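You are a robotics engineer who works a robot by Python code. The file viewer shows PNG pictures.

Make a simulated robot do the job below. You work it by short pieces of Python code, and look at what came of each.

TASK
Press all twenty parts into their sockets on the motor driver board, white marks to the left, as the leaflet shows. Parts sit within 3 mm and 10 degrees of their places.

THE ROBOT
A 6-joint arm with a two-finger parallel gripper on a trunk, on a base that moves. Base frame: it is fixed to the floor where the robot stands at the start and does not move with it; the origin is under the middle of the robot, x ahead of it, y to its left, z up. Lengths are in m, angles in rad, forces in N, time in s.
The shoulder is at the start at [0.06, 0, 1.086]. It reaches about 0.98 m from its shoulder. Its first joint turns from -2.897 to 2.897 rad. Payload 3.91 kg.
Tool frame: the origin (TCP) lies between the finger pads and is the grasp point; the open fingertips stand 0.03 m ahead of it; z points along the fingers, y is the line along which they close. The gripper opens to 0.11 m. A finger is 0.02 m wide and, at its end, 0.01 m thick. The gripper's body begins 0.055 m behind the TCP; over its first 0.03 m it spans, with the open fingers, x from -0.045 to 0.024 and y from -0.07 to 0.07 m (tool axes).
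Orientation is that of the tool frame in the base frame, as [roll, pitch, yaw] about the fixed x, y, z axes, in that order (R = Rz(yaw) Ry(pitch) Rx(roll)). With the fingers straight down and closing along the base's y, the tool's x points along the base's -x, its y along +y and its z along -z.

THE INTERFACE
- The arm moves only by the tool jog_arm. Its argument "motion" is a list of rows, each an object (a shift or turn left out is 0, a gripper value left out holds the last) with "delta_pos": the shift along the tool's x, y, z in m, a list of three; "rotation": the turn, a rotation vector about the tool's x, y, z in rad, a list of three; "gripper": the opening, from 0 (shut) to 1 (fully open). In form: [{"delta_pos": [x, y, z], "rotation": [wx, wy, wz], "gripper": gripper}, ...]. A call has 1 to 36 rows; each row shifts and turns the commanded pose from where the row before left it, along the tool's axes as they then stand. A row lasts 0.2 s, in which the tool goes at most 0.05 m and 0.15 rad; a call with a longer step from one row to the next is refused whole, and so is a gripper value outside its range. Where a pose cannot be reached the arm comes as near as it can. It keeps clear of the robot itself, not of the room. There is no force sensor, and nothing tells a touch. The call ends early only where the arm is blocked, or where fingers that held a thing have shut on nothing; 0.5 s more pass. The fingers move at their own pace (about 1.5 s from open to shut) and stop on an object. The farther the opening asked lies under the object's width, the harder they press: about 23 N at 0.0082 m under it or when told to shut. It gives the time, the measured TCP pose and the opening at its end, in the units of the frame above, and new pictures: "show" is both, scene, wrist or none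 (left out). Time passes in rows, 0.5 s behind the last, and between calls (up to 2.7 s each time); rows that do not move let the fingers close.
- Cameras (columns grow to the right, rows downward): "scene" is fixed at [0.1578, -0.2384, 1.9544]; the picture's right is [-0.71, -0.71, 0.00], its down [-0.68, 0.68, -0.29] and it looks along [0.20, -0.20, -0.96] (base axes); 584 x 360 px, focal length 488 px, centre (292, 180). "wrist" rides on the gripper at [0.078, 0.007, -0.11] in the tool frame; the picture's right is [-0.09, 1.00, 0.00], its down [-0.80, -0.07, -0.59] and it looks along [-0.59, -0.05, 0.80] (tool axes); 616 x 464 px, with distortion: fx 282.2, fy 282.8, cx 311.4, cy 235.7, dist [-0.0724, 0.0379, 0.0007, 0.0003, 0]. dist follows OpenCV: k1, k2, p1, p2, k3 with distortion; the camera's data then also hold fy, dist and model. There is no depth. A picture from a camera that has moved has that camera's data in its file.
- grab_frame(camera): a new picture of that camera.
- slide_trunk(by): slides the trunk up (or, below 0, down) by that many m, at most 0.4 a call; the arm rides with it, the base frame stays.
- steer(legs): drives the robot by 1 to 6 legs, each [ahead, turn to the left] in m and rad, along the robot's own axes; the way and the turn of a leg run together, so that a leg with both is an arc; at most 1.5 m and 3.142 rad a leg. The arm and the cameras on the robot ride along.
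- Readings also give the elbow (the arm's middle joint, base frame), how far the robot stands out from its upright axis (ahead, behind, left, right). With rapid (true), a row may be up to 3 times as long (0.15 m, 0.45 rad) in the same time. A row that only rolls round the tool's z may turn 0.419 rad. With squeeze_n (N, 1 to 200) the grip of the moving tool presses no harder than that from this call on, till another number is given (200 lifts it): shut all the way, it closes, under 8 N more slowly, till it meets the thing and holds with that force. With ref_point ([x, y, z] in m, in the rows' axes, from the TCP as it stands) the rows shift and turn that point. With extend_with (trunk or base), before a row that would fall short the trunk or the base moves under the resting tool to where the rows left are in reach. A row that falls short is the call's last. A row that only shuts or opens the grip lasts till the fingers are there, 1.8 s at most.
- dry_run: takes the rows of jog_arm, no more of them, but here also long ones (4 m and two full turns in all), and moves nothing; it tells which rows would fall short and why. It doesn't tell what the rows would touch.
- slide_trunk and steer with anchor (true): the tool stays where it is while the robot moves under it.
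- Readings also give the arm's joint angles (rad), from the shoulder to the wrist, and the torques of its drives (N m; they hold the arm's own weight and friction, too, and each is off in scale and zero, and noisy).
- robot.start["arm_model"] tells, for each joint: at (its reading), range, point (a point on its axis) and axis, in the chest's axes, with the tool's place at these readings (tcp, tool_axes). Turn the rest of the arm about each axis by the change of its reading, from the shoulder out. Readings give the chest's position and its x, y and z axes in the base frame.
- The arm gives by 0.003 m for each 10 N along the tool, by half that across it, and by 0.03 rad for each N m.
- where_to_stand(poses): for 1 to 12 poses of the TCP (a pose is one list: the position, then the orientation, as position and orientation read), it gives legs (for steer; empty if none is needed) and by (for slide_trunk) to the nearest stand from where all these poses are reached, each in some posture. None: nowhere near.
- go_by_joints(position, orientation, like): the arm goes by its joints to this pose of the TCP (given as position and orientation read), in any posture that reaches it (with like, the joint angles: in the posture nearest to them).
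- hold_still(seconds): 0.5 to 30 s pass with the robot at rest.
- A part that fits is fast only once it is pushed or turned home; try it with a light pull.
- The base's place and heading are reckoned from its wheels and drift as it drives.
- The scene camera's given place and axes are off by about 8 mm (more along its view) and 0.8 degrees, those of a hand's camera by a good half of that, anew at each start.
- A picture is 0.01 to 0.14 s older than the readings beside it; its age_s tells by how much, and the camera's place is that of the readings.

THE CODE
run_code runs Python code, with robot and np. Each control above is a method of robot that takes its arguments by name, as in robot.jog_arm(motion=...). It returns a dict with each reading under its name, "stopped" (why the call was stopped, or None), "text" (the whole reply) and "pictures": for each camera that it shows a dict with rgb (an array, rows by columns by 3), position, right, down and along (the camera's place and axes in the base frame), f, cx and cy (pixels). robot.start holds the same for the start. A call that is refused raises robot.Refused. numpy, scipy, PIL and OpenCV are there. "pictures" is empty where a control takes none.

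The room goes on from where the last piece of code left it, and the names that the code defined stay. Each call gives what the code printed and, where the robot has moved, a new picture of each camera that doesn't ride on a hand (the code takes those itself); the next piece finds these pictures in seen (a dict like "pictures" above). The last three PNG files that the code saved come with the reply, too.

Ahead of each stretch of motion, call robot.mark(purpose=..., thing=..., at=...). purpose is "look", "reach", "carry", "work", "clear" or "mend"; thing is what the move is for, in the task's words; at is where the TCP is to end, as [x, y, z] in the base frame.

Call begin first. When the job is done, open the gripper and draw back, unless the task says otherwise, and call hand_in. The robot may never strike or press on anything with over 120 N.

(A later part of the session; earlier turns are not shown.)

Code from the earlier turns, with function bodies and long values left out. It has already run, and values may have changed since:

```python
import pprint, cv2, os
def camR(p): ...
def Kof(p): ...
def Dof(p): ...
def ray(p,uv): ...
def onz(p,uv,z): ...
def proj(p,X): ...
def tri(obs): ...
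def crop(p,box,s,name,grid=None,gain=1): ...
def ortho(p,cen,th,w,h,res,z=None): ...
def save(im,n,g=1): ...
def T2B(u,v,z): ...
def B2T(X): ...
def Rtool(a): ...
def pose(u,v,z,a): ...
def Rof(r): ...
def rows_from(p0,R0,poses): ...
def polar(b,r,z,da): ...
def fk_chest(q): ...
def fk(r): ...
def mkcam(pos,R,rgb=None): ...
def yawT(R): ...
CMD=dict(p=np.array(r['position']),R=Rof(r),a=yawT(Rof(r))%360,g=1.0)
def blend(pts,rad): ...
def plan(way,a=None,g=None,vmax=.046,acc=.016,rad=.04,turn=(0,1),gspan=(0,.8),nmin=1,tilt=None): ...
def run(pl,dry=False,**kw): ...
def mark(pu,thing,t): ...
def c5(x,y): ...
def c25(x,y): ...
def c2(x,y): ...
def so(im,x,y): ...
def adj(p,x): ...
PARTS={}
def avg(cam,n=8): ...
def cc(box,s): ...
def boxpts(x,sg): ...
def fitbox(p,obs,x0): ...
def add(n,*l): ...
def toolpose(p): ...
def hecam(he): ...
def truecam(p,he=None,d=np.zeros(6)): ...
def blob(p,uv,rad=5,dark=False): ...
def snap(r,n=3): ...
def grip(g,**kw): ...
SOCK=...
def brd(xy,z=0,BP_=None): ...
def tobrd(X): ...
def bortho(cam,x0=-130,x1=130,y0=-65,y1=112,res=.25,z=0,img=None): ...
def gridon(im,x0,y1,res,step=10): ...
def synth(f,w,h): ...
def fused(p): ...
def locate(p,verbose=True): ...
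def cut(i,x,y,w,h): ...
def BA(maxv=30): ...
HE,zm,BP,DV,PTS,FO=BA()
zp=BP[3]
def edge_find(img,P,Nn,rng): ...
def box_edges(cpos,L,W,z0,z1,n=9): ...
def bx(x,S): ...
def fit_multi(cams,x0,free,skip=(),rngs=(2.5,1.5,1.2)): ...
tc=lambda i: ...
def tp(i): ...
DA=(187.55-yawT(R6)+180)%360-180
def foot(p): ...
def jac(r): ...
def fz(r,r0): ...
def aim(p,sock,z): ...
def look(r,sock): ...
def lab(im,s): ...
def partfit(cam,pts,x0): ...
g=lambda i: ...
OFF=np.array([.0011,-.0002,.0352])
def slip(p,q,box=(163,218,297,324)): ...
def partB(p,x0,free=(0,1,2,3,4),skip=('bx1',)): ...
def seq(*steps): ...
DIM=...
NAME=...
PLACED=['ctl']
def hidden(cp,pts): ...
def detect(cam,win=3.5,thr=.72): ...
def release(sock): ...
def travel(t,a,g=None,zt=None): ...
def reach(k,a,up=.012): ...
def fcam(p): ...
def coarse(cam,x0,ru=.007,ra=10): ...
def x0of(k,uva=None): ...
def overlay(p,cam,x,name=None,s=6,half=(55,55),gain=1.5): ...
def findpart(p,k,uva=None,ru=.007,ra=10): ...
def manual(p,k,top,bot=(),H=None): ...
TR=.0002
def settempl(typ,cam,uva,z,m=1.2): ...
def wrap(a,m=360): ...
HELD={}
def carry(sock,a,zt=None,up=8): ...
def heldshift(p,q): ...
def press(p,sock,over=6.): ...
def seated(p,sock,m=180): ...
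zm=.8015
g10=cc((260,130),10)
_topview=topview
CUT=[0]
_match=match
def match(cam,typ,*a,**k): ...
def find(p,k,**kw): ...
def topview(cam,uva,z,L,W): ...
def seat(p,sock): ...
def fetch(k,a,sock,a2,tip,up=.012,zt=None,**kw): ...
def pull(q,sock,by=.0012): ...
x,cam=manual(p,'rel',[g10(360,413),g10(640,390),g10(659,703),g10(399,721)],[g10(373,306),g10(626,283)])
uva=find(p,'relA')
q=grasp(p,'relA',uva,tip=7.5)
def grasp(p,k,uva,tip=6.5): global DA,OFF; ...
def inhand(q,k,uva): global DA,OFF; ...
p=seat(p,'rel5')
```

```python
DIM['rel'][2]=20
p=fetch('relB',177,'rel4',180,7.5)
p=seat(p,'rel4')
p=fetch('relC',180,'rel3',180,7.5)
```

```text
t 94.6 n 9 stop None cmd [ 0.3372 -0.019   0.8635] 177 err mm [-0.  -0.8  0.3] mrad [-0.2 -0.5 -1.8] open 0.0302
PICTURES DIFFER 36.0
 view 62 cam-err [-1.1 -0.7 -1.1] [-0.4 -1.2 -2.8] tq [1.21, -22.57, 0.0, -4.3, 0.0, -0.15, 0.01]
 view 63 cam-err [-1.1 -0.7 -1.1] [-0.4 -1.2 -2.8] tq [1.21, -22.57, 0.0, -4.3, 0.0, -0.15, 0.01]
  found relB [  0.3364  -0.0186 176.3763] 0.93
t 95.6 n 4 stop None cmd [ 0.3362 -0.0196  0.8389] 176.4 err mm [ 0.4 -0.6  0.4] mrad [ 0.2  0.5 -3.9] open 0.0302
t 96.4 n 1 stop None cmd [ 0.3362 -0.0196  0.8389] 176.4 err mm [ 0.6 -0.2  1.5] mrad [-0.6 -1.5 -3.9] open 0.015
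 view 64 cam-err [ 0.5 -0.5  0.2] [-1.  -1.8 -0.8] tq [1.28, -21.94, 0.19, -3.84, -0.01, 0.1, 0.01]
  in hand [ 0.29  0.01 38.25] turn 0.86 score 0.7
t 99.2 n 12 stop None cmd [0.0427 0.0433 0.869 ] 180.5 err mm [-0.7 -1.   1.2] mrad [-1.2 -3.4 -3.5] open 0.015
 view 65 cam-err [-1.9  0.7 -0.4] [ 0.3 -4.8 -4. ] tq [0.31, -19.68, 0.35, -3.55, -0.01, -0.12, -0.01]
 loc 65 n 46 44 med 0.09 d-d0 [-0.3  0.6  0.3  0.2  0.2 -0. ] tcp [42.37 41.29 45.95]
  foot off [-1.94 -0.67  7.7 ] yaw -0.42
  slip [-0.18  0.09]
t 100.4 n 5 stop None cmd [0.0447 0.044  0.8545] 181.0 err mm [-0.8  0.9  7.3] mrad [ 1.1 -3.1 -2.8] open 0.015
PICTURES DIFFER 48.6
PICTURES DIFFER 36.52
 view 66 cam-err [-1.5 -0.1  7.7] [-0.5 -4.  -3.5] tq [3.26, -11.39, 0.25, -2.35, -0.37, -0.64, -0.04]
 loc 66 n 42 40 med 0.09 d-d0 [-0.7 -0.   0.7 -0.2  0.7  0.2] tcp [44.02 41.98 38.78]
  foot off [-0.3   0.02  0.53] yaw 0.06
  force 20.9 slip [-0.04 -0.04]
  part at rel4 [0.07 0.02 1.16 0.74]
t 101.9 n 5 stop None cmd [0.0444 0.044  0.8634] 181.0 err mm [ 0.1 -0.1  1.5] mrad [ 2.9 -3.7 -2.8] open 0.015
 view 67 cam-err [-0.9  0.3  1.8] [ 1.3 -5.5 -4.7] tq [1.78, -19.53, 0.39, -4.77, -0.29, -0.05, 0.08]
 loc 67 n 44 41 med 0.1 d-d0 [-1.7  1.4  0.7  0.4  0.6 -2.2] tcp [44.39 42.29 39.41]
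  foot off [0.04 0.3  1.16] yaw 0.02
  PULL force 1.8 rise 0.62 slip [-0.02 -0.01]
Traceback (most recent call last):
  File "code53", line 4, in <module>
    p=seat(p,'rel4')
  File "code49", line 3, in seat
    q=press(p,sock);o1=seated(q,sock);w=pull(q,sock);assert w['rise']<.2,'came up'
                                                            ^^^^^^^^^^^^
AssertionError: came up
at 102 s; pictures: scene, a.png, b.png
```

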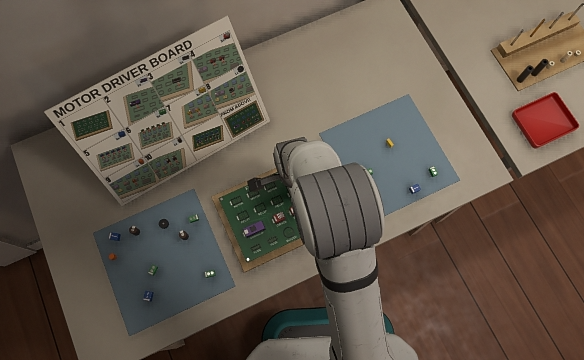

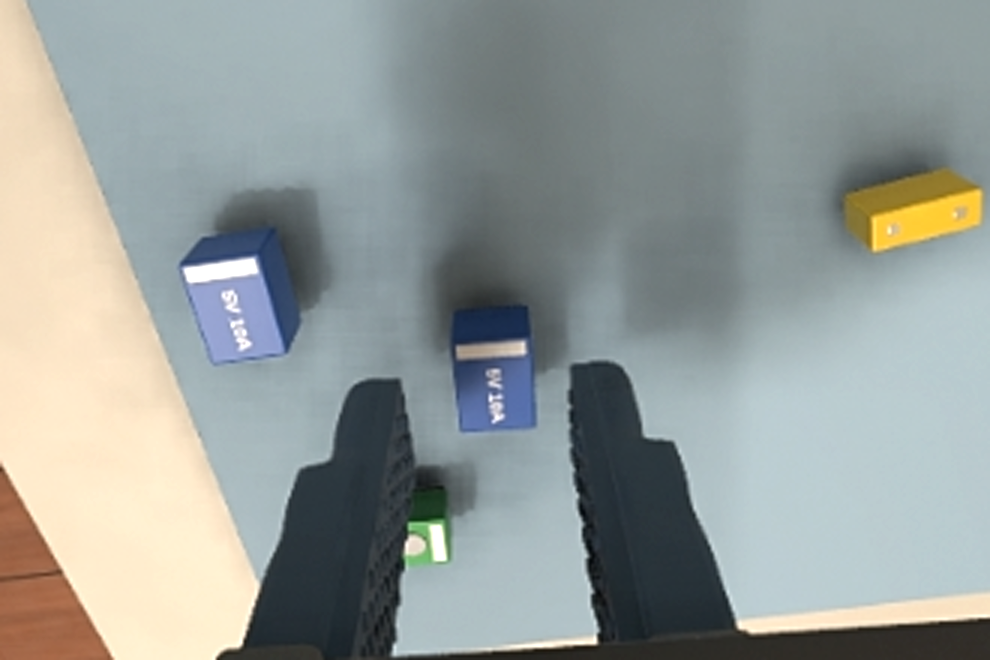

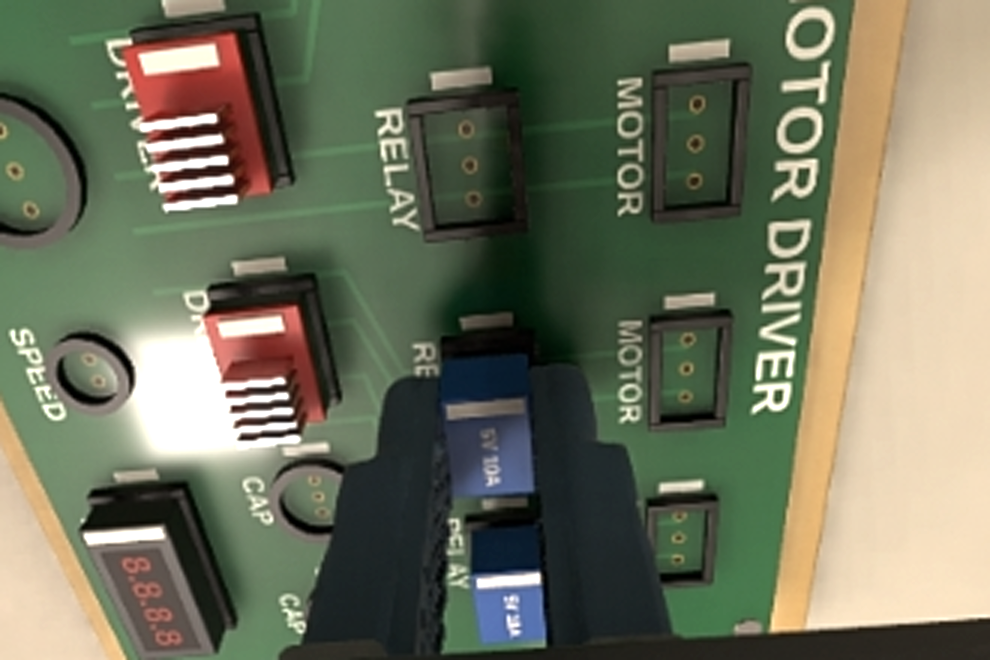

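```python
def avg(cam,n=8):
    ps=[robot.grab_frame(camera=cam)['pictures'][cam] for _ in range(n)]
    ps=[q for q in ps if cv2.blur(np.abs(q['rgb'].astype(np.float32)-ps[-1]['rgb']).max(2),(5,5)).max()<20]
    p=dict(ps[-1]); p['rgbf']=np.mean([q['rgb'].astype(np.float32) for q in ps],0); p['rgb']=np.clip(p['rgbf']+.5,0,255).astype(np.uint8)
    return p
snap.__defaults__=(2,)
def pull(q,sock,net=1.25):
    p=HELD['free'];f,_=foot(q);assert f[2]<2 and np.hypot(*(f[:2]-SOCK[sock]))<2.2,'not home'
    off=float(np.clip((q['t'][2]-CMD['p'][2])*1e3-fz(q['r'],p['r'])/3.2,0.1,1.1))
    t=B2T(CMD['p']+brd(f[:2])[0]-brd(SOCK[sock])[0]);t[2]=q['t'][2]+(net-off)/1e3
    mark('work',NAME[sock[:3]],t)
    for it in range(3):
        r=run(plan([tuple(t)],vmax=.003,acc=.0015));w=locate(snap(r,1));w['load']=1
        dz=(w['t'][2]-q['t'][2])*1e3;F=fz(r,p['r']);print('  PULL off',round(off,2),'force',round(F,1),'rise',round(dz,2),'read rise',round((r['position'][2]-q['r']['position'][2])*1e3,2));w['rise']=dz
        if dz>.2 or F<-1.5: break
        t[2]+=.0003
    return w
def again(sock):
    c=B2T(CMD['p']);t=(c[0],c[1],c[2]+.006);mark('mend',NAME[sock[:3]],t)
    return look(run(plan([t],vmax=.005,acc=.008)),sock)
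p=again('rel4');p=seat(p,'rel4')
```

```text
t 102.5 n 2 stop None cmd [0.0444 0.044  0.8694] 181.0 err mm [0.1 0.3 0.7] mrad [-1.5 -4.3 -2.8] open 0.015
 view 68 cam-err [-0.7 -0.1  1.1] [-0.8 -5.1 -4.6] tq [1.14, -18.91, -0.15, -4.34, -0.01, 0.03, -0.07]
 loc 68 n 44 42 med 0.09 d-d0 [-0.1  0.9  1.8  0.4  0.2 -0.8] tcp [44.95 42.49 46.1 ]
  foot off [0.65 0.54 7.85] yaw 0.09
t 103.6 n 5 stop None cmd [0.0437 0.0435 0.8547] 180.9 err mm [-0.6 -0.8  8.3] mrad [-1.5 -4.3 -1.2] open 0.015
 view 69 cam-err [1.1 1.  7.3] [-2.5 -4.6 -3.2] tq [1.16, -11.09, -0.14, -1.83, -0.09, -0.29, -0.04]
 loc 69 n 44 42 med 0.1 d-d0 [ 0.6  0.7  1.5  0.8  1.  -0.4] tcp [43.97 41.96 38.76]
  foot off [-0.32  0.01  0.51] yaw 0.07
  force 18.1 slip [-0.05 -0.  ]
  part at rel4 [0.01 0.01 1.01 0.74]
t 104.8 n 5 stop None cmd [0.0434 0.0435 0.8623] 180.9 err mm [-0.2 -0.7  0.7] mrad [-0.2 -0.6 -1.2] open 0.015
 view 70 cam-err [-0.6  0.4  0.1] [ 0.6 -2.3 -1.9] tq [1.18, -20.43, 0.2, -5.71, -0.25, -0.61, 0.06]
 loc 70 n 43 41 med 0.09 d-d0 [-1.8 -0.8  1.2  0.7 -0.  -0.6] tcp [43.95 42.02 38.77]
  PULL off 1.1 force -2.5 rise 0.01 read rise 0.0
t 106.5 n 4 stop None cmd [0.0434 0.0435 0.8814] 180.9 err mm [-1.4  1.4  2. ] mrad [-0.2 -0.6 -1.2] open 0.0242
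 view 71 cam-err [-1.3  1.9 -0.5] [-0.6 -2.9 -1.6] tq [1.51, -18.13, 0.04, -4.2, -0.07, -0.09, 0.05]
 loc 71 n 38 37 med 0.1 d-d0 [-0.2  0.4  0.7 -0.3  0.1  0.6] tcp [43.17 42.82 59.34]
  part at rel4 [ 0.05 -0.04 -0.3   0.9 ]
at 107 s; pictures: scene, c.png
```

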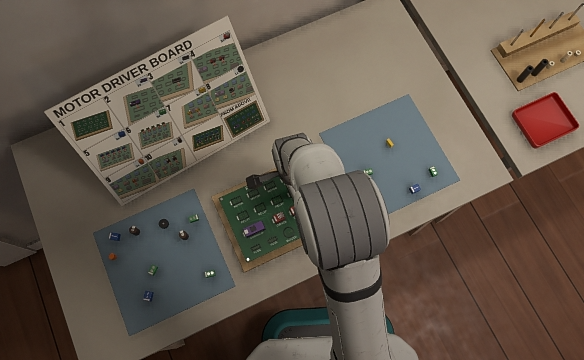

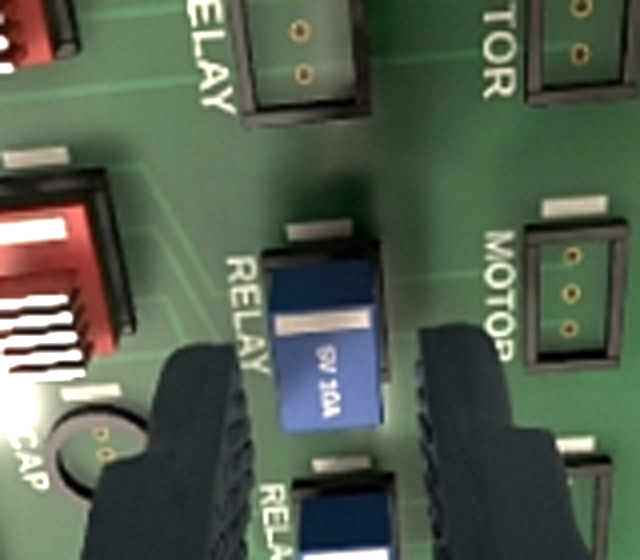

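```python
t=B2T(brd(SOCK['rel4'])[0]);settempl('rel',fcam(p),[t[0],t[1],180+BP[2]],zp+.02,m=0)
p=fetch('relC',180,'rel3',180,7.5)
p=seat(p,'rel3')
p=fetch('relE',235.5,'rel2',180,7.5)
```

```text
t 109.3 n 10 stop None cmd [ 0.3139 -0.0668  0.8635] 180 err mm [-1.5  0.7 -0.4] mrad [ 0.1 -2.8 -1.1] open 0.03
 view 72 cam-err [-1.6  0.1  0.2] [ 0.7 -1.9 -3.4] tq [0.59, -20.46, 0.47, -4.73, -0.12, 0.02, 0.08]
 view 73 cam-err [-1.6  0.1  0.2] [ 0.7 -1.9 -3.4] tq [0.59, -20.46, 0.47, -4.73, -0.12, 0.02, 0.08]
  found relC [  0.3125  -0.0651 179.5306] 0.92
t 110.4 n 4 stop None cmd [ 0.3123 -0.0661  0.8386] 179.5 err mm [-1.7  0.7  1.4] mrad [-0.6 -1.5 -5. ] open 0.03
t 111.1 n 1 stop None cmd [ 0.3123 -0.0661  0.8386] 179.5 err mm [-1.8  0.9  1.2] mrad [-0.6 -1.5 -5. ] open 0.015
 view 74 cam-err [-1.1  0.7  1.9] [-1.1 -2.2 -4.7] tq [0.4, -20.13, 0.23, -3.98, -0.02, -0.05, 0.04]
  in hand [-2.52 -0.   38.65] turn 0.25 score 0.84
t 114.2 n 13 stop None cmd [-0.0041  0.0427  0.8696] 180.5 err mm [-0.3  0.6 -0.9] mrad [-0.9 -5.6 -4.5] open 0.015
 view 75 cam-err [-1.3 -0.2 -1.7] [ 0.6 -5.6 -7.7] tq [1.22, -19.56, -0.07, -4.4, -0.03, -0.04, -0.05]
 loc 75 n 42 40 med 0.07 d-d0 [-0.3  1.   1.5  0.6  0.5  0.4] tcp [-4.39 41.9  45.27]
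  foot off [-1.91 -0.05  6.62] yaw -0.48
  slip [-0.01  0.12]
t 115.2 n 5 stop None cmd [-0.0022  0.0428  0.8562] 181.0 err mm [-0.6  0.1  6.7] mrad [-0.2 -0.6 -4.9] open 0.015
 view 76 cam-err [-1.7  1.7  6. ] [ 0.4 -3.9 -6.6] tq [1.69, -13.72, 0.36, -3.84, -0.26, -0.78, 0.11]
 loc 76 n 40 38 med 0.08 d-d0 [ 0.5 -1.6  1.3 -0.1  0.8  0. ] tcp [-2.83 41.98 39.19]
  foot off [-0.38  0.01  0.53] yaw 0.01
  force 15.2 slip [-0.01 -0.02]
  part at rel3 [ 0.07  0.03 -0.06  0.9 ]
t 116.2 n 4 stop None cmd [-0.0025  0.0428  0.8627] 181.0 err mm [-0.1  0.2  0.3] mrad [ 0.5  1.5 -4.9] open 0.015
 view 77 cam-err [-1.2  1.8 -0.5] [ 1.3 -2.7 -6.5] tq [1.99, -21.44, 0.29, -6.68, -0.09, -0.56, -0.04]
 loc 77 n 40 38 med 0.08 d-d0 [-0.2 -2.9  1.1 -0.1  0.9 -0. ] tcp [-2.83 41.99 39.2 ]
  PULL off 1.1 force -2.5 rise 0.01 read rise 0.1
t 117.7 n 4 stop None cmd [-0.0025  0.0428  0.8814] 181.0 err mm [-0.5  2.   0.6] mrad [ 0.5  1.5 -4.9] open 0.0241
 view 78 cam-err [-1.5  1.1  1.8] [ 2.5 -1.8 -5.8] tq [1.27, -18.9, 0.21, -4.41, -0.06, -0.01, 0.01]
 loc 78 n 40 39 med 0.09 d-d0 [-0.3 -2.5  0.9  0.3 -0.  -0.4] tcp [-2.49 43.24 58.84]
  part at rel3 [-0.03 -0.02 -0.15  0.95]
t 120.6 n 12 stop None cmd [-0.357  -0.0385  0.8635] 235.5 err mm [-1.5  1.9 -0.7] mrad [-5.5  4.2 -2.8] open 0.03
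 view 79 cam-err [-1.3  2.4 -2.3] [-5.1 -0.9 -4.6] tq [0.74, -21.14, 0.25, -4.69, 0.04, -0.11, -0.04]
 view 80 cam-err [-1.3  2.4 -2.3] [-5.1 -0.9 -4.6] tq [0.74, -21.14, 0.25, -4.69, 0.04, -0.11, -0.04]
  found relE [ -0.3581  -0.0396 235.7772] 0.85
t 121.6 n 4 stop None cmd [-0.3583 -0.0406  0.84  ] 235.8 err mm [-0.4  1.4  0.7] mrad [-3.4 -0.5 -0.6] open 0.03
t 122.4 n 1 stop None cmd [-0.3583 -0.0406  0.84  ] 235.8 err mm [-0.5  1.5  0.8] mrad [-3.4 -0.5 -0.6] open 0.0151
 view 81 cam-err [-1.5  3.  -0.3] [-3.9  0.1 -1. ] tq [0.78, -21.15, 0.15, -4.67, -0.04, -0.11, 0.02]
  in hand [-0.65  0.05 38.78] turn 0.44 score 0.79
t 125.3 n 12 stop None cmd [-0.0462  0.0421  0.8699] 180.5 err mm [-0.6  3.4  1.6] mrad [-1.7  4.4 -0.5] open 0.0151
 view 82 cam-err [0.1 3.2 0.9] [-4.3  3.2  0.4] tq [0.6, -19.49, -0.08, -4.2, -0.1, 0.02, 0.06]
 loc 82 n 32 32 med 0.07 d-d0 [-0.8 -0.3  0.9 -0.3 -0.1  0.4] tcp [-45.07  44.37  48.19]
  foot off [-0.24  2.18  9.42] yaw -0.17
  slip [-0.01  0.02]
at 125 s; pictures: scene, c.png, a.png, b.png
```

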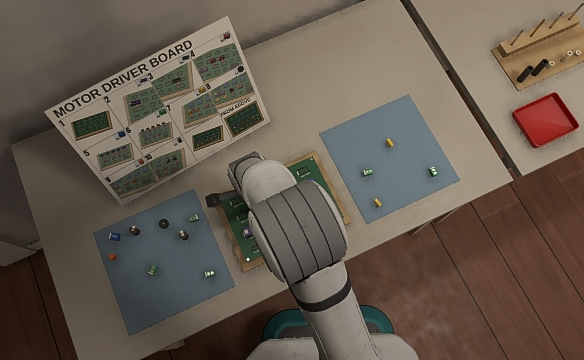

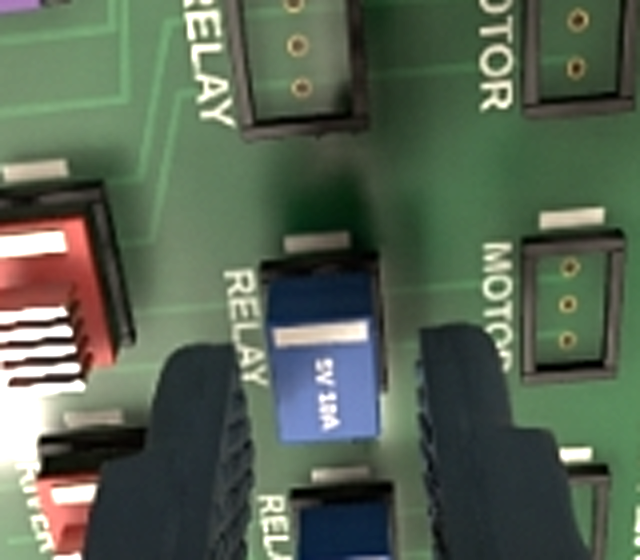

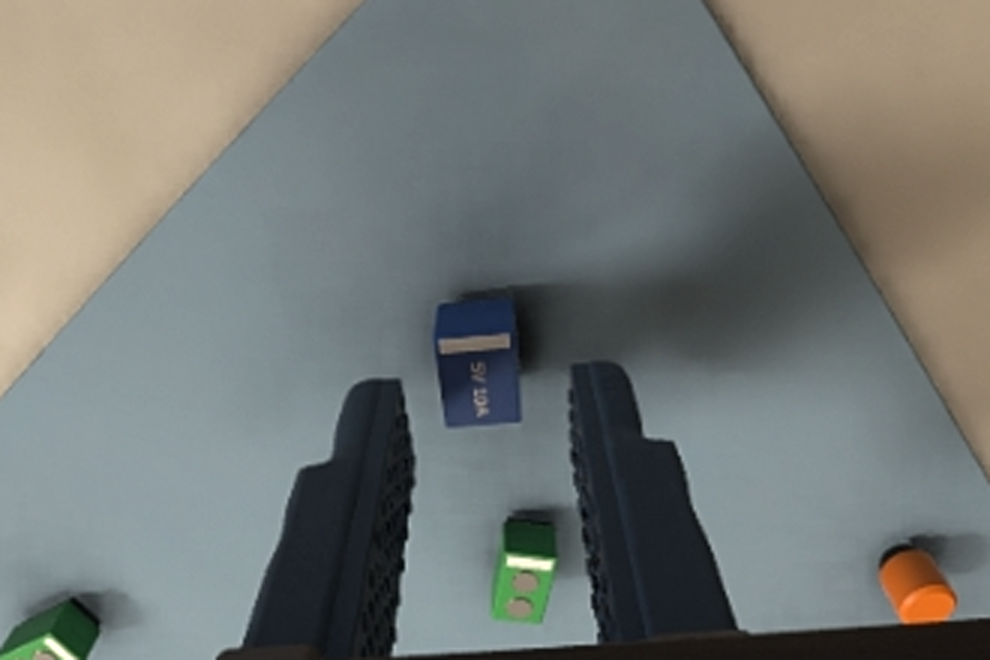

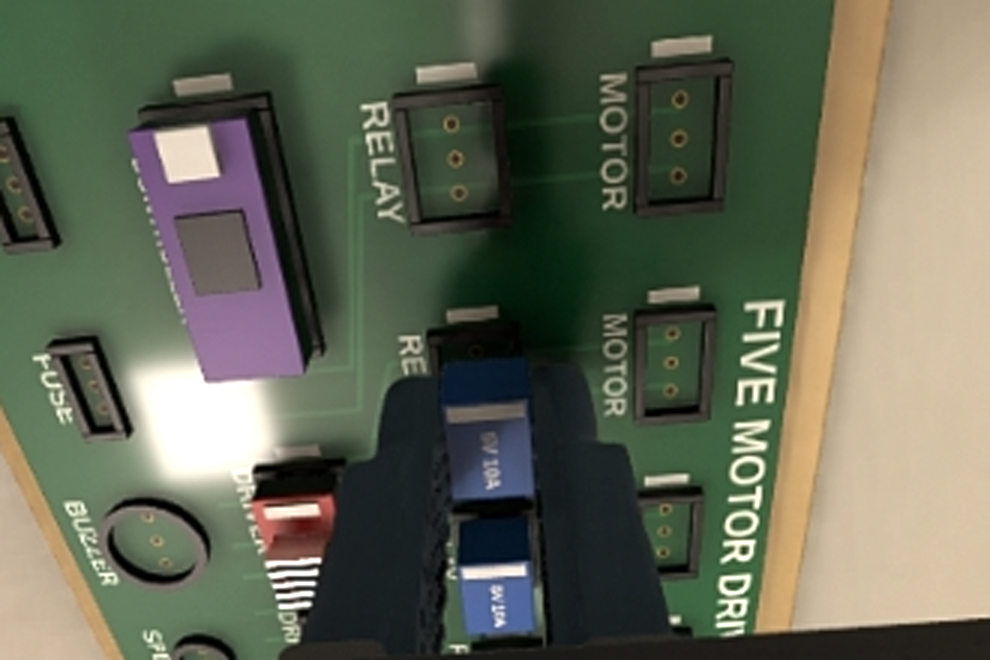

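```python
p=seat(p,'rel2')
p=fetch('relD',149,'rel1',180,7.5)
```

```text
t 126.5 n 5 stop None cmd [-0.0459  0.04    0.8537] 180.7 err mm [0.6 2.7 9.6] mrad [-8.3  3.5 -1.5] open 0.0151
 view 83 cam-err [0.5 3.  8.2] [-9.2 -0.1 -3. ] tq [-1.71, -9.46, 0.12, -1.14, 0.26, -0.4, 0.05]
 loc 83 n 30 30 med 0.07 d-d0 [-0.1 -0.6  0.5  0.3  0.7 -0.4] tcp [-44.97  42.02  38.87]
  foot off [ 0.01 -0.01  0.09] yaw -0.15
  force 23.7 slip [ 0.01 -0.03]
  part at rel2 [0.02 0.11 0.04 0.89]
t 127.7 n 5 stop None cmd [-0.0459  0.0399  0.8624] 180.7 err mm [0.7 2.6 0.9] mrad [-6.4  2.8 -1.5] open 0.0151
 view 84 cam-err [ 0.5  3.  -0.4] [-7.9 -0.6 -3.1] tq [-0.02, -21.28, 0.29, -2.88, 0.3, 0.94, -0.02]
 loc 84 n 30 30 med 0.08 d-d0 [-1.5 -0.7  0.7  0.3  0.8 -0.4] tcp [-44.97  41.98  38.88]
  PULL off 1.1 force -6.4 rise 0.02 read rise 0.0
t 129.3 n 4 stop None cmd [-0.0459  0.0399  0.8814] 180.7 err mm [-1.6  0.3  1.8] mrad [ 0.8  2.5 -2.5] open 0.0241
 view 85 cam-err [-0.9  0.9  0.9] [-2.5 -1.8 -4.1] tq [1.16, -18.52, 0.38, -4.74, -0.02, 0.08, -0.05]
 loc 85 n 40 37 med 0.08 d-d0 [ 0.9 -0.2  0.7  0.4  0.7 -1.1] tcp [-46.88  39.87  58.3 ]
  part at rel2 [-0.08 -0.06 -0.24  0.87]
t 131.9 n 11 stop None cmd [-0.3836  0.1221  0.8635] 149 err mm [0.2 1.6 0.7] mrad [ 0.7  3.2 -0.1] open 0.03
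 view 86 cam-err [ 0.1  2.7 -0.2] [-2.6  2.5 -0. ] tq [1.2, -25.19, 0.03, -7.19, 0.04, -0.12, -0.02]
 view 87 cam-err [ 0.1  2.7 -0.2] [-2.6  2.5 -0. ] tq [1.2, -25.19, 0.03, -7.19, 0.04, -0.12, -0.02]
  found relD [ -0.3844   0.1222 148.8328] 0.84
t 133.2 n 4 stop None cmd [-0.3846  0.1212  0.8383] 148.8 err mm [-0.1  2.1  2. ] mrad [0.7 3.2 2.8] open 0.03
t 133.9 n 1 stop None cmd [-0.3846  0.1212  0.8383] 148.8 err mm [-0.2  2.2  1.8] mrad [-0.6  3.3 -5.2] open 0.0149
 view 88 cam-err [-1.8  3.7  2.3] [-3.4  1.4 -5.6] tq [0.9, -26.78, 0.48, -6.6, -0.08, -0.04, 0.07]
  in hand [-1.68 -0.08 38.82] turn 0.14 score 0.84
t 136.7 n 12 stop None cmd [-0.0912  0.0415  0.8702] 180.5 err mm [-0.5 -0.5  0.8] mrad [ 0.2  0.6 -1.5] open 0.0149
 view 89 cam-err [-0.7  0.6  1.2] [-1.  -0.4  0.1] tq [1.54, -18.17, 0.21, -4.67, 0.01, -0.2, -0.09]
 loc 89 n 14 14 med 0.08 d-d0 [-2.3 -0.1  0.6  0.4 -0.1 -0.5] tcp [-90.73  41.83  47.31]
  foot off [-0.96 -0.25  8.49] yaw -0.22
  slip [ 0.15 -0.13]
at 137 s; pictures: scene, c.png, a.png, b.png
```

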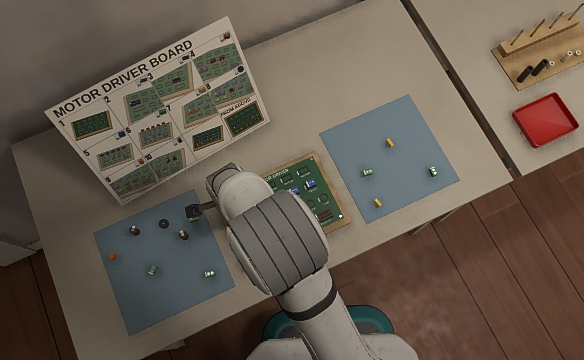

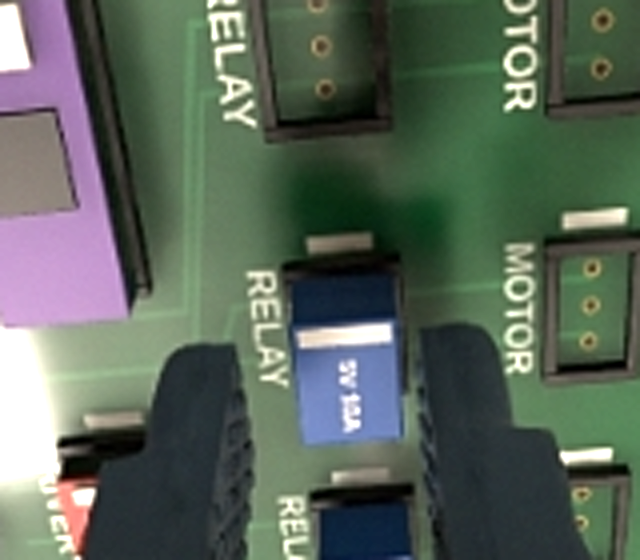

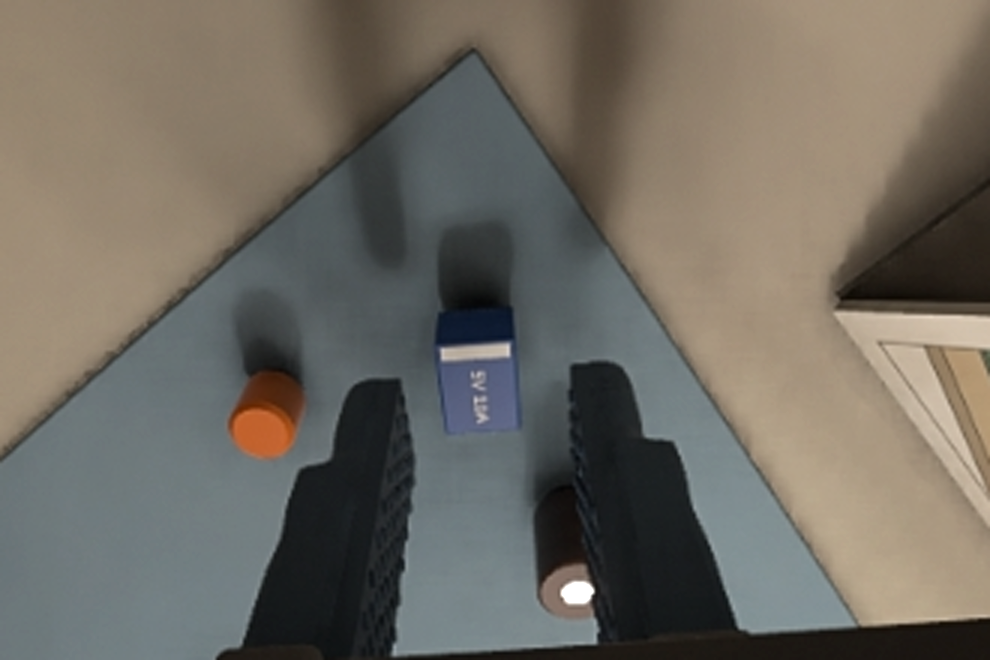

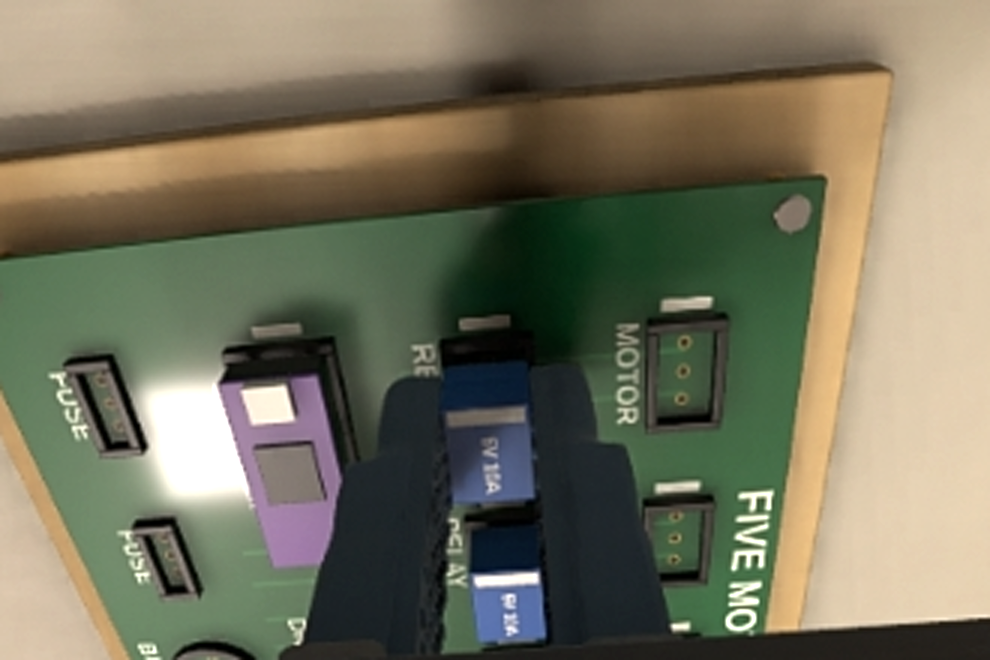

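```python
def release(sock):
    L,W,H=DIM[sock[:3]];c=B2T(CMD['p']);t=(c[0],c[1],zp+.03+max(H,20)/1e3+.008)
    mark('clear',NAME[sock[:3]],t)
    ps,a=plan([t],vmax=.02,acc=.01)
    r=run(([(CMD['p'],CMD['R'],(W+10)/110)]+ps,a))
    if sock not in PLACED: PLACED.append(sock)
    return locate(snap(r))
p=seat(p,'rel1')
p=reach('terC',222)
crop(p,(260,130,360,230),10,'b.png',grid=10,gain=1.4);crop(p,(0,0,616,300),2.5,'a.png',grid=50)
```

```text
t 138.0 n 5 stop None cmd [-0.0903  0.0418  0.8549] 180.8 err mm [-0.1 -0.1  5.8] mrad [-0.8  0.9 -6.4] open 0.0149
 view 90 cam-err [0.1 1.  6.2] [-3.4 -1.7 -7. ] tq [-1.4, -12.32, 0.15, -2.64, 0.35, -0.56, -0.04]
 loc 90 n 14 14 med 0.08 d-d0 [-1.3  1.3  2.3  0.2  0.2  0.1] tcp [-89.38  42.14  37.63]
  foot off [ 0.43  0.04 -1.19] yaw -0.25
  force 13.4 slip [-0.12  0.54]
  part at rel1 [ 0.    0.17 -0.34  0.89]
t 138.9 n 4 stop None cmd [-0.0898  0.0418  0.8612] 180.8 err mm [-0.4 -0.  -0.5] mrad [ 0.8  2.5 -5.4] open 0.0149
 view 91 cam-err [-0.3  1.  -0. ] [-1.5  0.3 -6.4] tq [0.39, -20.97, 0.24, -5.84, -0.01, -0.59, 0.03]
 loc 91 n 14 14 med 0.09 d-d0 [-2.5  0.2  1.4  0.2  0.3  0.2] tcp [-89.39  42.16  37.69]
  PULL off 1.1 force -6.2 rise 0.06 read rise 0.0
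t 140.5 n 4 stop None cmd [-0.0898  0.0418  0.8814] 180.8 err mm [-0.7  1.4  0.6] mrad [ 0.8  2.5 -5.4] open 0.0258
 view 92 cam-err [-0.8  2.1  2. ] [-2.   1.2 -5.3] tq [0.64, -18.14, 0.04, -4.91, -0.05, 0.07, 0.03]
 loc 92 n 14 14 med 0.08 d-d0 [-1.5 -0.1  0.7  0.2 -0.3  0.4] tcp [-89.2   43.65  59.72]
  part at rel1 [-0.03  0.03 -0.31  0.93]
t 142.8 n 9 stop None cmd [-0.3284  0.0131  0.8595] 222 err mm [ 0.6  2.4 -0.4] mrad [-1.5  1.1 -5.2] open 0.0258
 view 93 cam-err [-0.7  2.7 -0.6] [-1.2 -0.3 -7.6] tq [0.73, -21.14, 0.41, -5.11, -0.12, 0.03, -0.04]
at 143 s; pictures: scene, c.png, b.png, a.png
```

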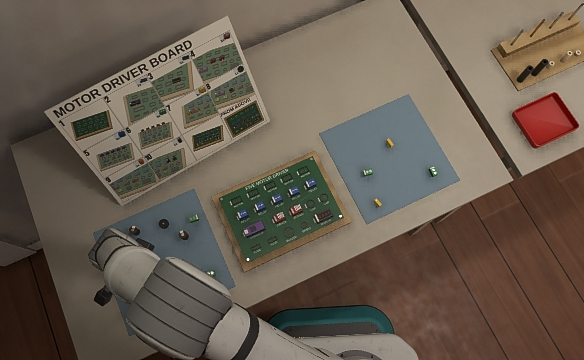

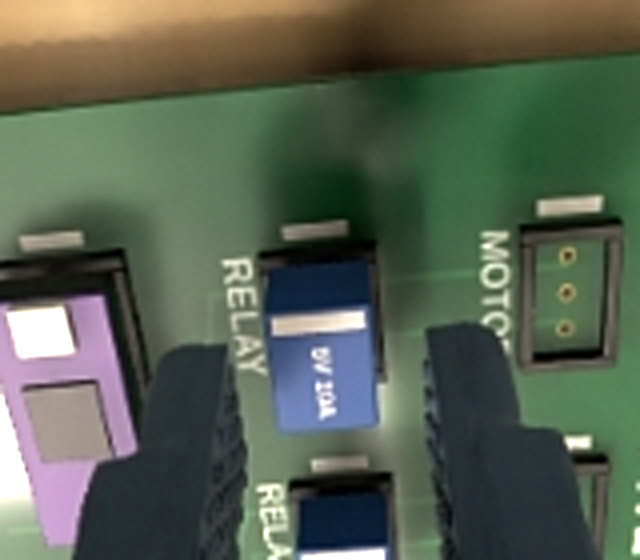

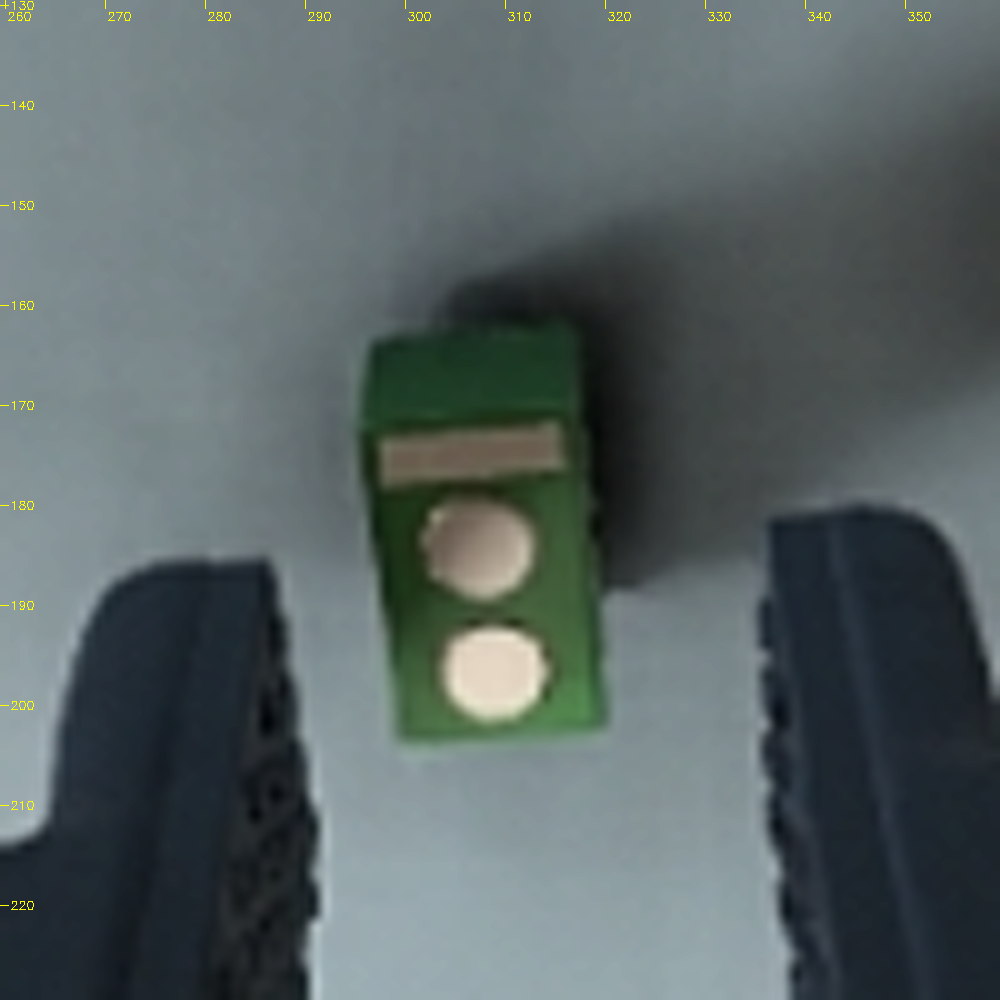

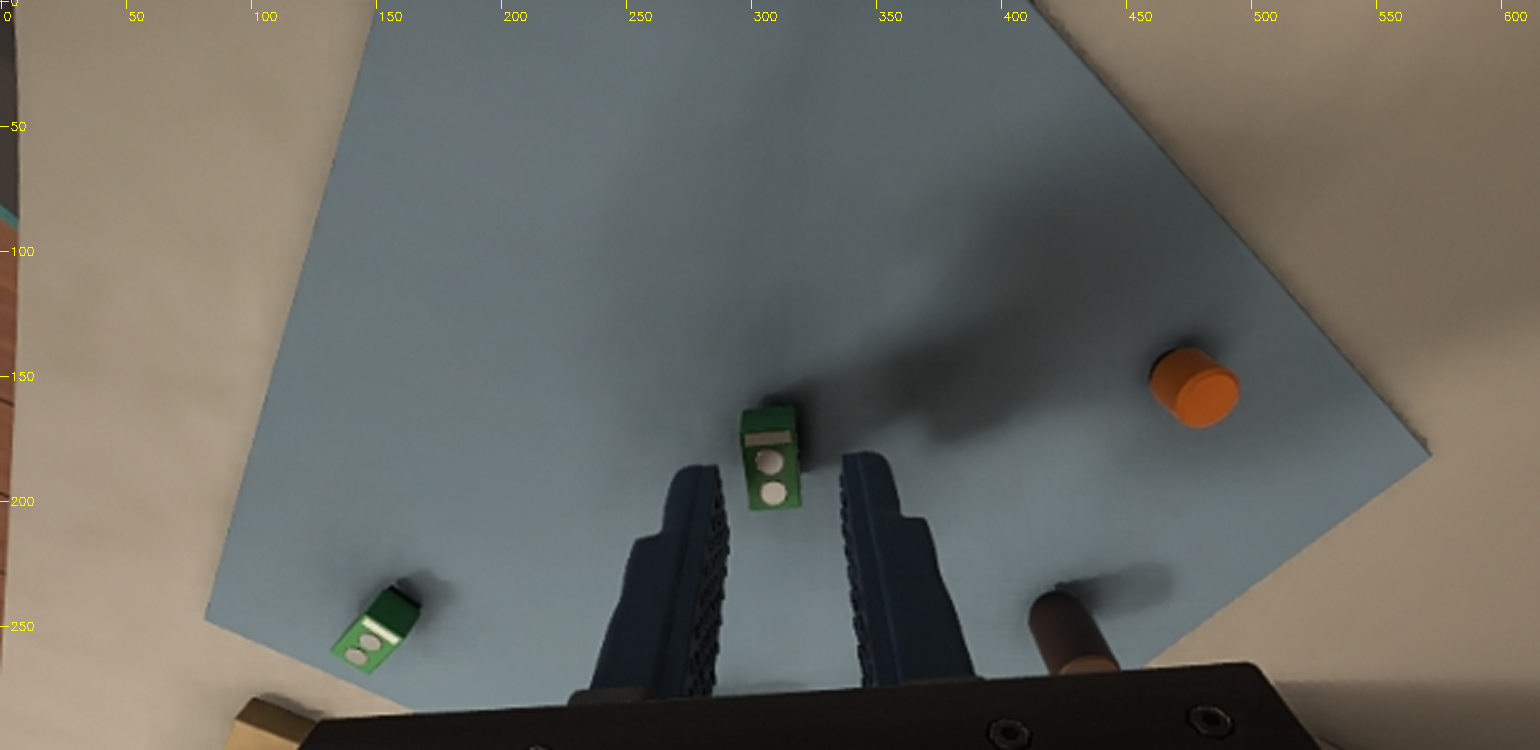

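```python
def pull(q,sock,net=1.2):
    p=HELD['free'];f,_=foot(q);assert f[2]<2 and np.hypot(*(f[:2]-SOCK[sock]))<2.2,'not home'
    raw_=(q['t'][2]-CMD['p'][2])*1e3-fz(q['r'],p['r'])/3.2;hov=(p['t'][2]-p['r']['cmd']['p'][2])*1e3
    off=float(np.clip(.5*raw_+.5*(hov+.9),0.1,1.8))
    t=B2T(CMD['p']+brd(f[:2])[0]-brd(SOCK[sock])[0]);t[2]=q['t'][2]+(net-off)/1e3
    mark('work',NAME[sock[:3]],t)
    for it in range(3):
        r=run(plan([tuple(t)],vmax=.003,acc=.0015));w=locate(snap(r,1));w['load']=1
        dz=(w['t'][2]-q['t'][2])*1e3;F=fz(r,p['r']);print('  PULL off',round(raw_,2),round(hov,2),'force',round(F,1),'rise',round(dz,2),'read rise',round((r['position'][2]-q['r']['position'][2])*1e3,2));w['rise']=dz
        if dz>.2 or F<-1.5: break
        t[2]+=.0004
    return w
DIM['ter'][2]=17
x,cam=manual(p,'ter',[g10(359,424),g10(590,406),g10(610,730),g10(399,743)],[g10(369,338),g10(578,320)])
settempl('ter',cam,x[:3],zm+.017,m=0)
PARTS['terD']=find(p,'terD')
p=snap(p['r']);uva=find(p,'terC')
q=grasp(p,'terC',uva,tip=7);crop(q,(250,130,370,260),4,'a.png',gain=1.6)
p=carry('mot1',180);crop(p,(100,60,480,280),3,'b.png',gain=1.2)
```

```text
manual [-328.05   12.7   221.29   21.52   13.19    4.26   17.  ] res 0.46
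  found terD [ -0.2187  -0.0495 177.    ] 0.5
Traceback (most recent call last):
  File "code58", line 17, in <module>
    PARTS['terD']=find(p,'terD')
                  ~~~~^^^^^^^^^^
  File "code46", line 14, in find
    uva,sc=match(fcam(p),k[:3],PARTS[k],zm+DIM[k[:3]][2]/1e3,**kw);print('  found',k,uva,round(sc,2));assert sc>.7,'not found';return uva
                                                                                                             ^^^^^
AssertionError: not found
at 143 s; pictures: none, as the robot has not moved
```

```python
CHR=[False]
def topview(cam,uva,z,L,W):
    I=_topview(cam,uva,z,L+CUT[0]*TR,W)[:,CUT[0]:]
    if CHR[0]: I=(I+5)/(I+5).sum(2,keepdims=True)*255
    return np.ascontiguousarray(I)
def match(cam,typ,*a,**k):
    CUT[0]=78 if typ=='drv' else 0;CHR[0]=typ=='ter'
    try: return _match(cam,typ,*a,**k)
    finally: CUT[0]=0;CHR[0]=False
CHR[0]=True;settempl('ter',cam,x[:3],zm+.017,m=.8);CHR[0]=False
print(PARTS['terD'],match(cam,'ter',PARTS['terD'],zm+.017,.012,15))
p=snap(p['r']);uva=find(p,'terC')
q=grasp(p,'terC',uva,tip=7);crop(q,(250,130,370,260),4,'a.png',gain=1.6)
p=carry('mot1',180);crop(p,(100,60,480,280),3,'b.png',gain=1.2)
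```

```text
[ -0.2118  -0.0503 167.    ] (array([ -0.2112,  -0.0499, 168.7983]), np.float64(0.8574486374855042))
 view 94 cam-err [-0.7  2.7 -0.6] [-1.2 -0.3 -7.6] tq [0.73, -21.14, 0.41, -5.11, -0.12, 0.03, -0.04]
  found terC [ -0.328    0.0127 221.2075] 0.99
t 143.6 n 3 stop None cmd [-0.3282  0.0117  0.8385] 221.2 err mm [-2.5  1.   2.1] mrad [-2.2  3.   0.6] open 0.0258
t 144.4 n 1 stop None cmd [-0.3282  0.0117  0.8385] 221.2 err mm [-0.6  1.7  1.4] mrad [-2.2  3.   0.6] open 0.0119
 view 95 cam-err [-0.6  2.4  0.2] [ 0.2 -1.  -0.9] tq [0.47, -21.93, 0.41, -4.8, -0.07, -0.06, 0.08]
  in hand [ 0.41  0.   37.8 ] turn -0.62 score 0.87
t 147.1 n 11 stop None cmd [-0.0897  0.0816  0.8692] 180.5 err mm [-1.5  2.3  1.2] mrad [-2.1  0.1 -7.5] open 0.0119
 view 96 cam-err [-1.9  2.8  1.5] [-1.8 -2.6 -5.4] tq [0.94, -20.89, 0.2, -4.82, -0.08, -0.16, -0.04]
 loc 96 n 5 5 med 0.09 d-d0 [-0.7 -0.4  0.9 -0.4 -0.9 -0.2] tcp [-88.71  83.85  46.95]
  foot off [-1.06  1.84  9.15] yaw -0.54
  slip [-0.11 -0.04]
at 147 s; pictures: scene, a.png, b.png
```

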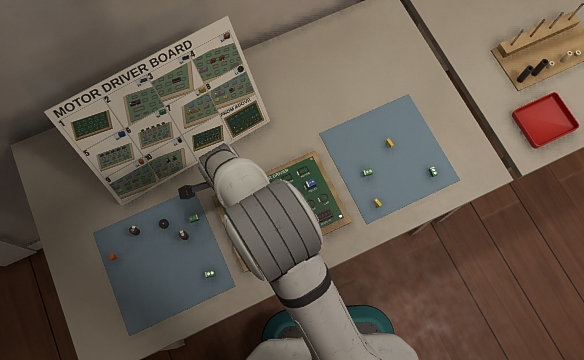

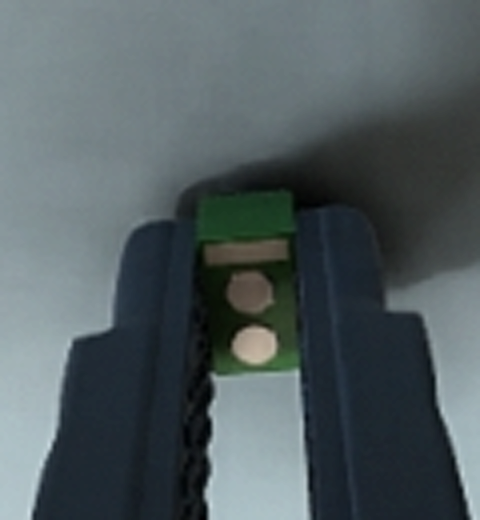

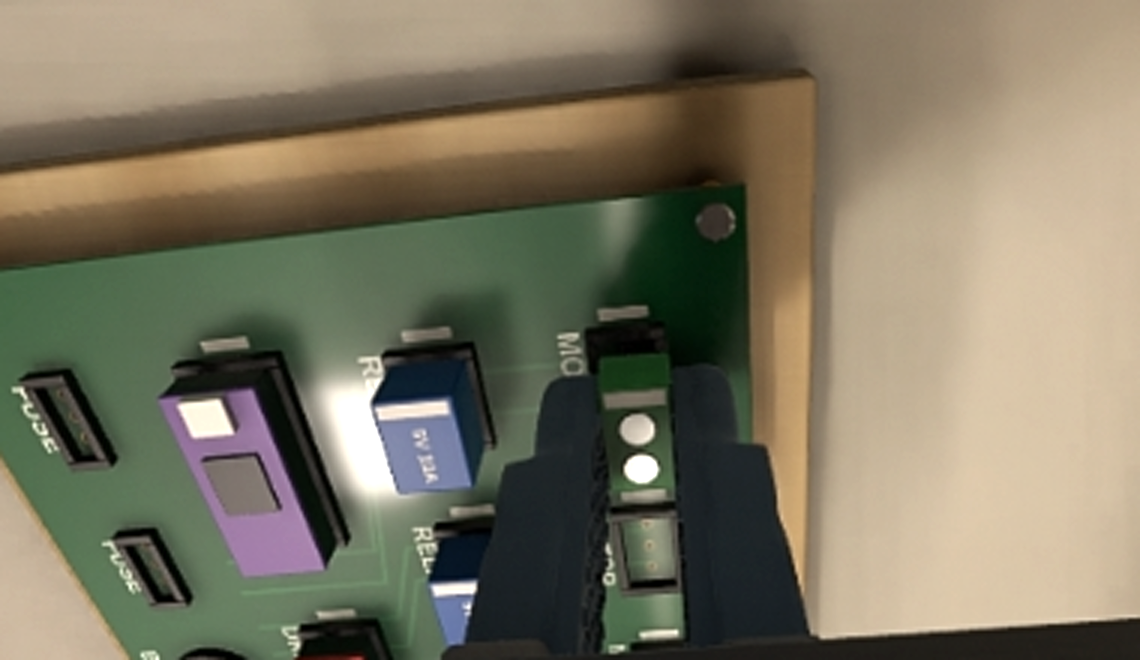

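```python
PARTS['terD']=np.array([-.2112,-.0499,168.5])
def press(p,sock,over=6.8):
    f,_=foot(p);assert p['n']>=4 and np.hypot(*(f[:2]-SOCK[sock]))<4.5 and f[2]>4.8
    t1,a=aim(p,sock,4.5);t2,_=aim(p,sock,-over);HELD['free']=p
    mark('work',NAME[sock[:3]],aim(p,sock,0)[0])
    r=run(seq(dict(way=[t1],a=a,vmax=.006,acc=.01),dict(way=[t2],vmax=.004,acc=.005)))
    q=look(r,sock);q['load']=1;HELD['pressed']=q;print('  force',round(fz(r,p['r']),1),'slip',heldshift(p,q));return q
p=look(p['r'],'mot1');print(list(p['det']))
p=seat(p,'mot1')
```

```text
view 97 cam-err [-1.9  2.8  1.5] [-1.8 -2.6 -5.4] tq [0.94, -20.89, 0.2, -4.82, -0.08, -0.16, -0.04]
 loc 97 n 5 5 med 0.09 d-d0 [-0.7 -0.4  0.8 -0.4 -0.9 -0.2] tcp [-88.71  83.85  46.94]
  foot off [-1.05  1.84  9.14] yaw -0.54
['m_ctl', 'm_drv1', 'm_mot1', 'm_mot2', 'm_mot3']
t 148.2 n 5 stop None cmd [-0.0886  0.0797  0.8532] 181.1 err mm [-0.6  1.1  8.9] mrad [-1.2 -3.4 -1.9] open 0.0119
 view 98 cam-err [-0.5  3.   7.7] [-3.6 -4.3 -1.7] tq [-0.24, -13.44, 0.1, -1.64, 0.04, -0.07, -0.01]
 loc 98 n 4 4 med 0.08 d-d0 [-0.7 -1.2  2.7  0.4 -0.  -0.5] tcp [-87.56  81.95  37.6 ]
  foot off [ 0.08  0.06 -0.2 ] yaw 0.37
  force 15.2 slip [ 0.01 -0.01]
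  part at mot1 [0.06 0.24 0.36 0.81]
t 149.4 n 5 stop None cmd [-0.0885  0.0798  0.8604] 181.1 err mm [-0.7  1.1  1.7] mrad [-3.  -2.8 -1.9] open 0.0119
 view 99 cam-err [-0.5  3.   0.5] [-4.3 -3.4 -1.6] tq [-0.02, -22.93, 0.5, -4.07, 0.13, 0.61, -0.02]
 loc 99 n 4 4 med 0.09 d-d0 [-0.9 -1.7  2.5  0.4  0.  -0.6] tcp [-87.55  81.97  37.52]
  PULL off 2.98 1.14 force -6.0 rise -0.08 read rise 0.0
t 150.9 n 4 stop None cmd [-0.0885  0.0798  0.8814] 181.1 err mm [0.4 2.5 2.4] mrad [-3.  -2.8 -1.9] open 0.023
 view 100 cam-err [0.2 1.7 2.6] [-5.8 -3.3 -2.5] tq [1.17, -19.87, 0.07, -5.08, -0.05, -0.01, 0.02]
 loc 100 n 12 12 med 0.09 d-d0 [-1.4 -0.2  2.  -0.2  0.8 -1. ] tcp [-87.22  81.2   59.52]
  part at mot1 [-0.16  0.3   0.89  0.86]
at 151 s; pictures: scene, c.png
```

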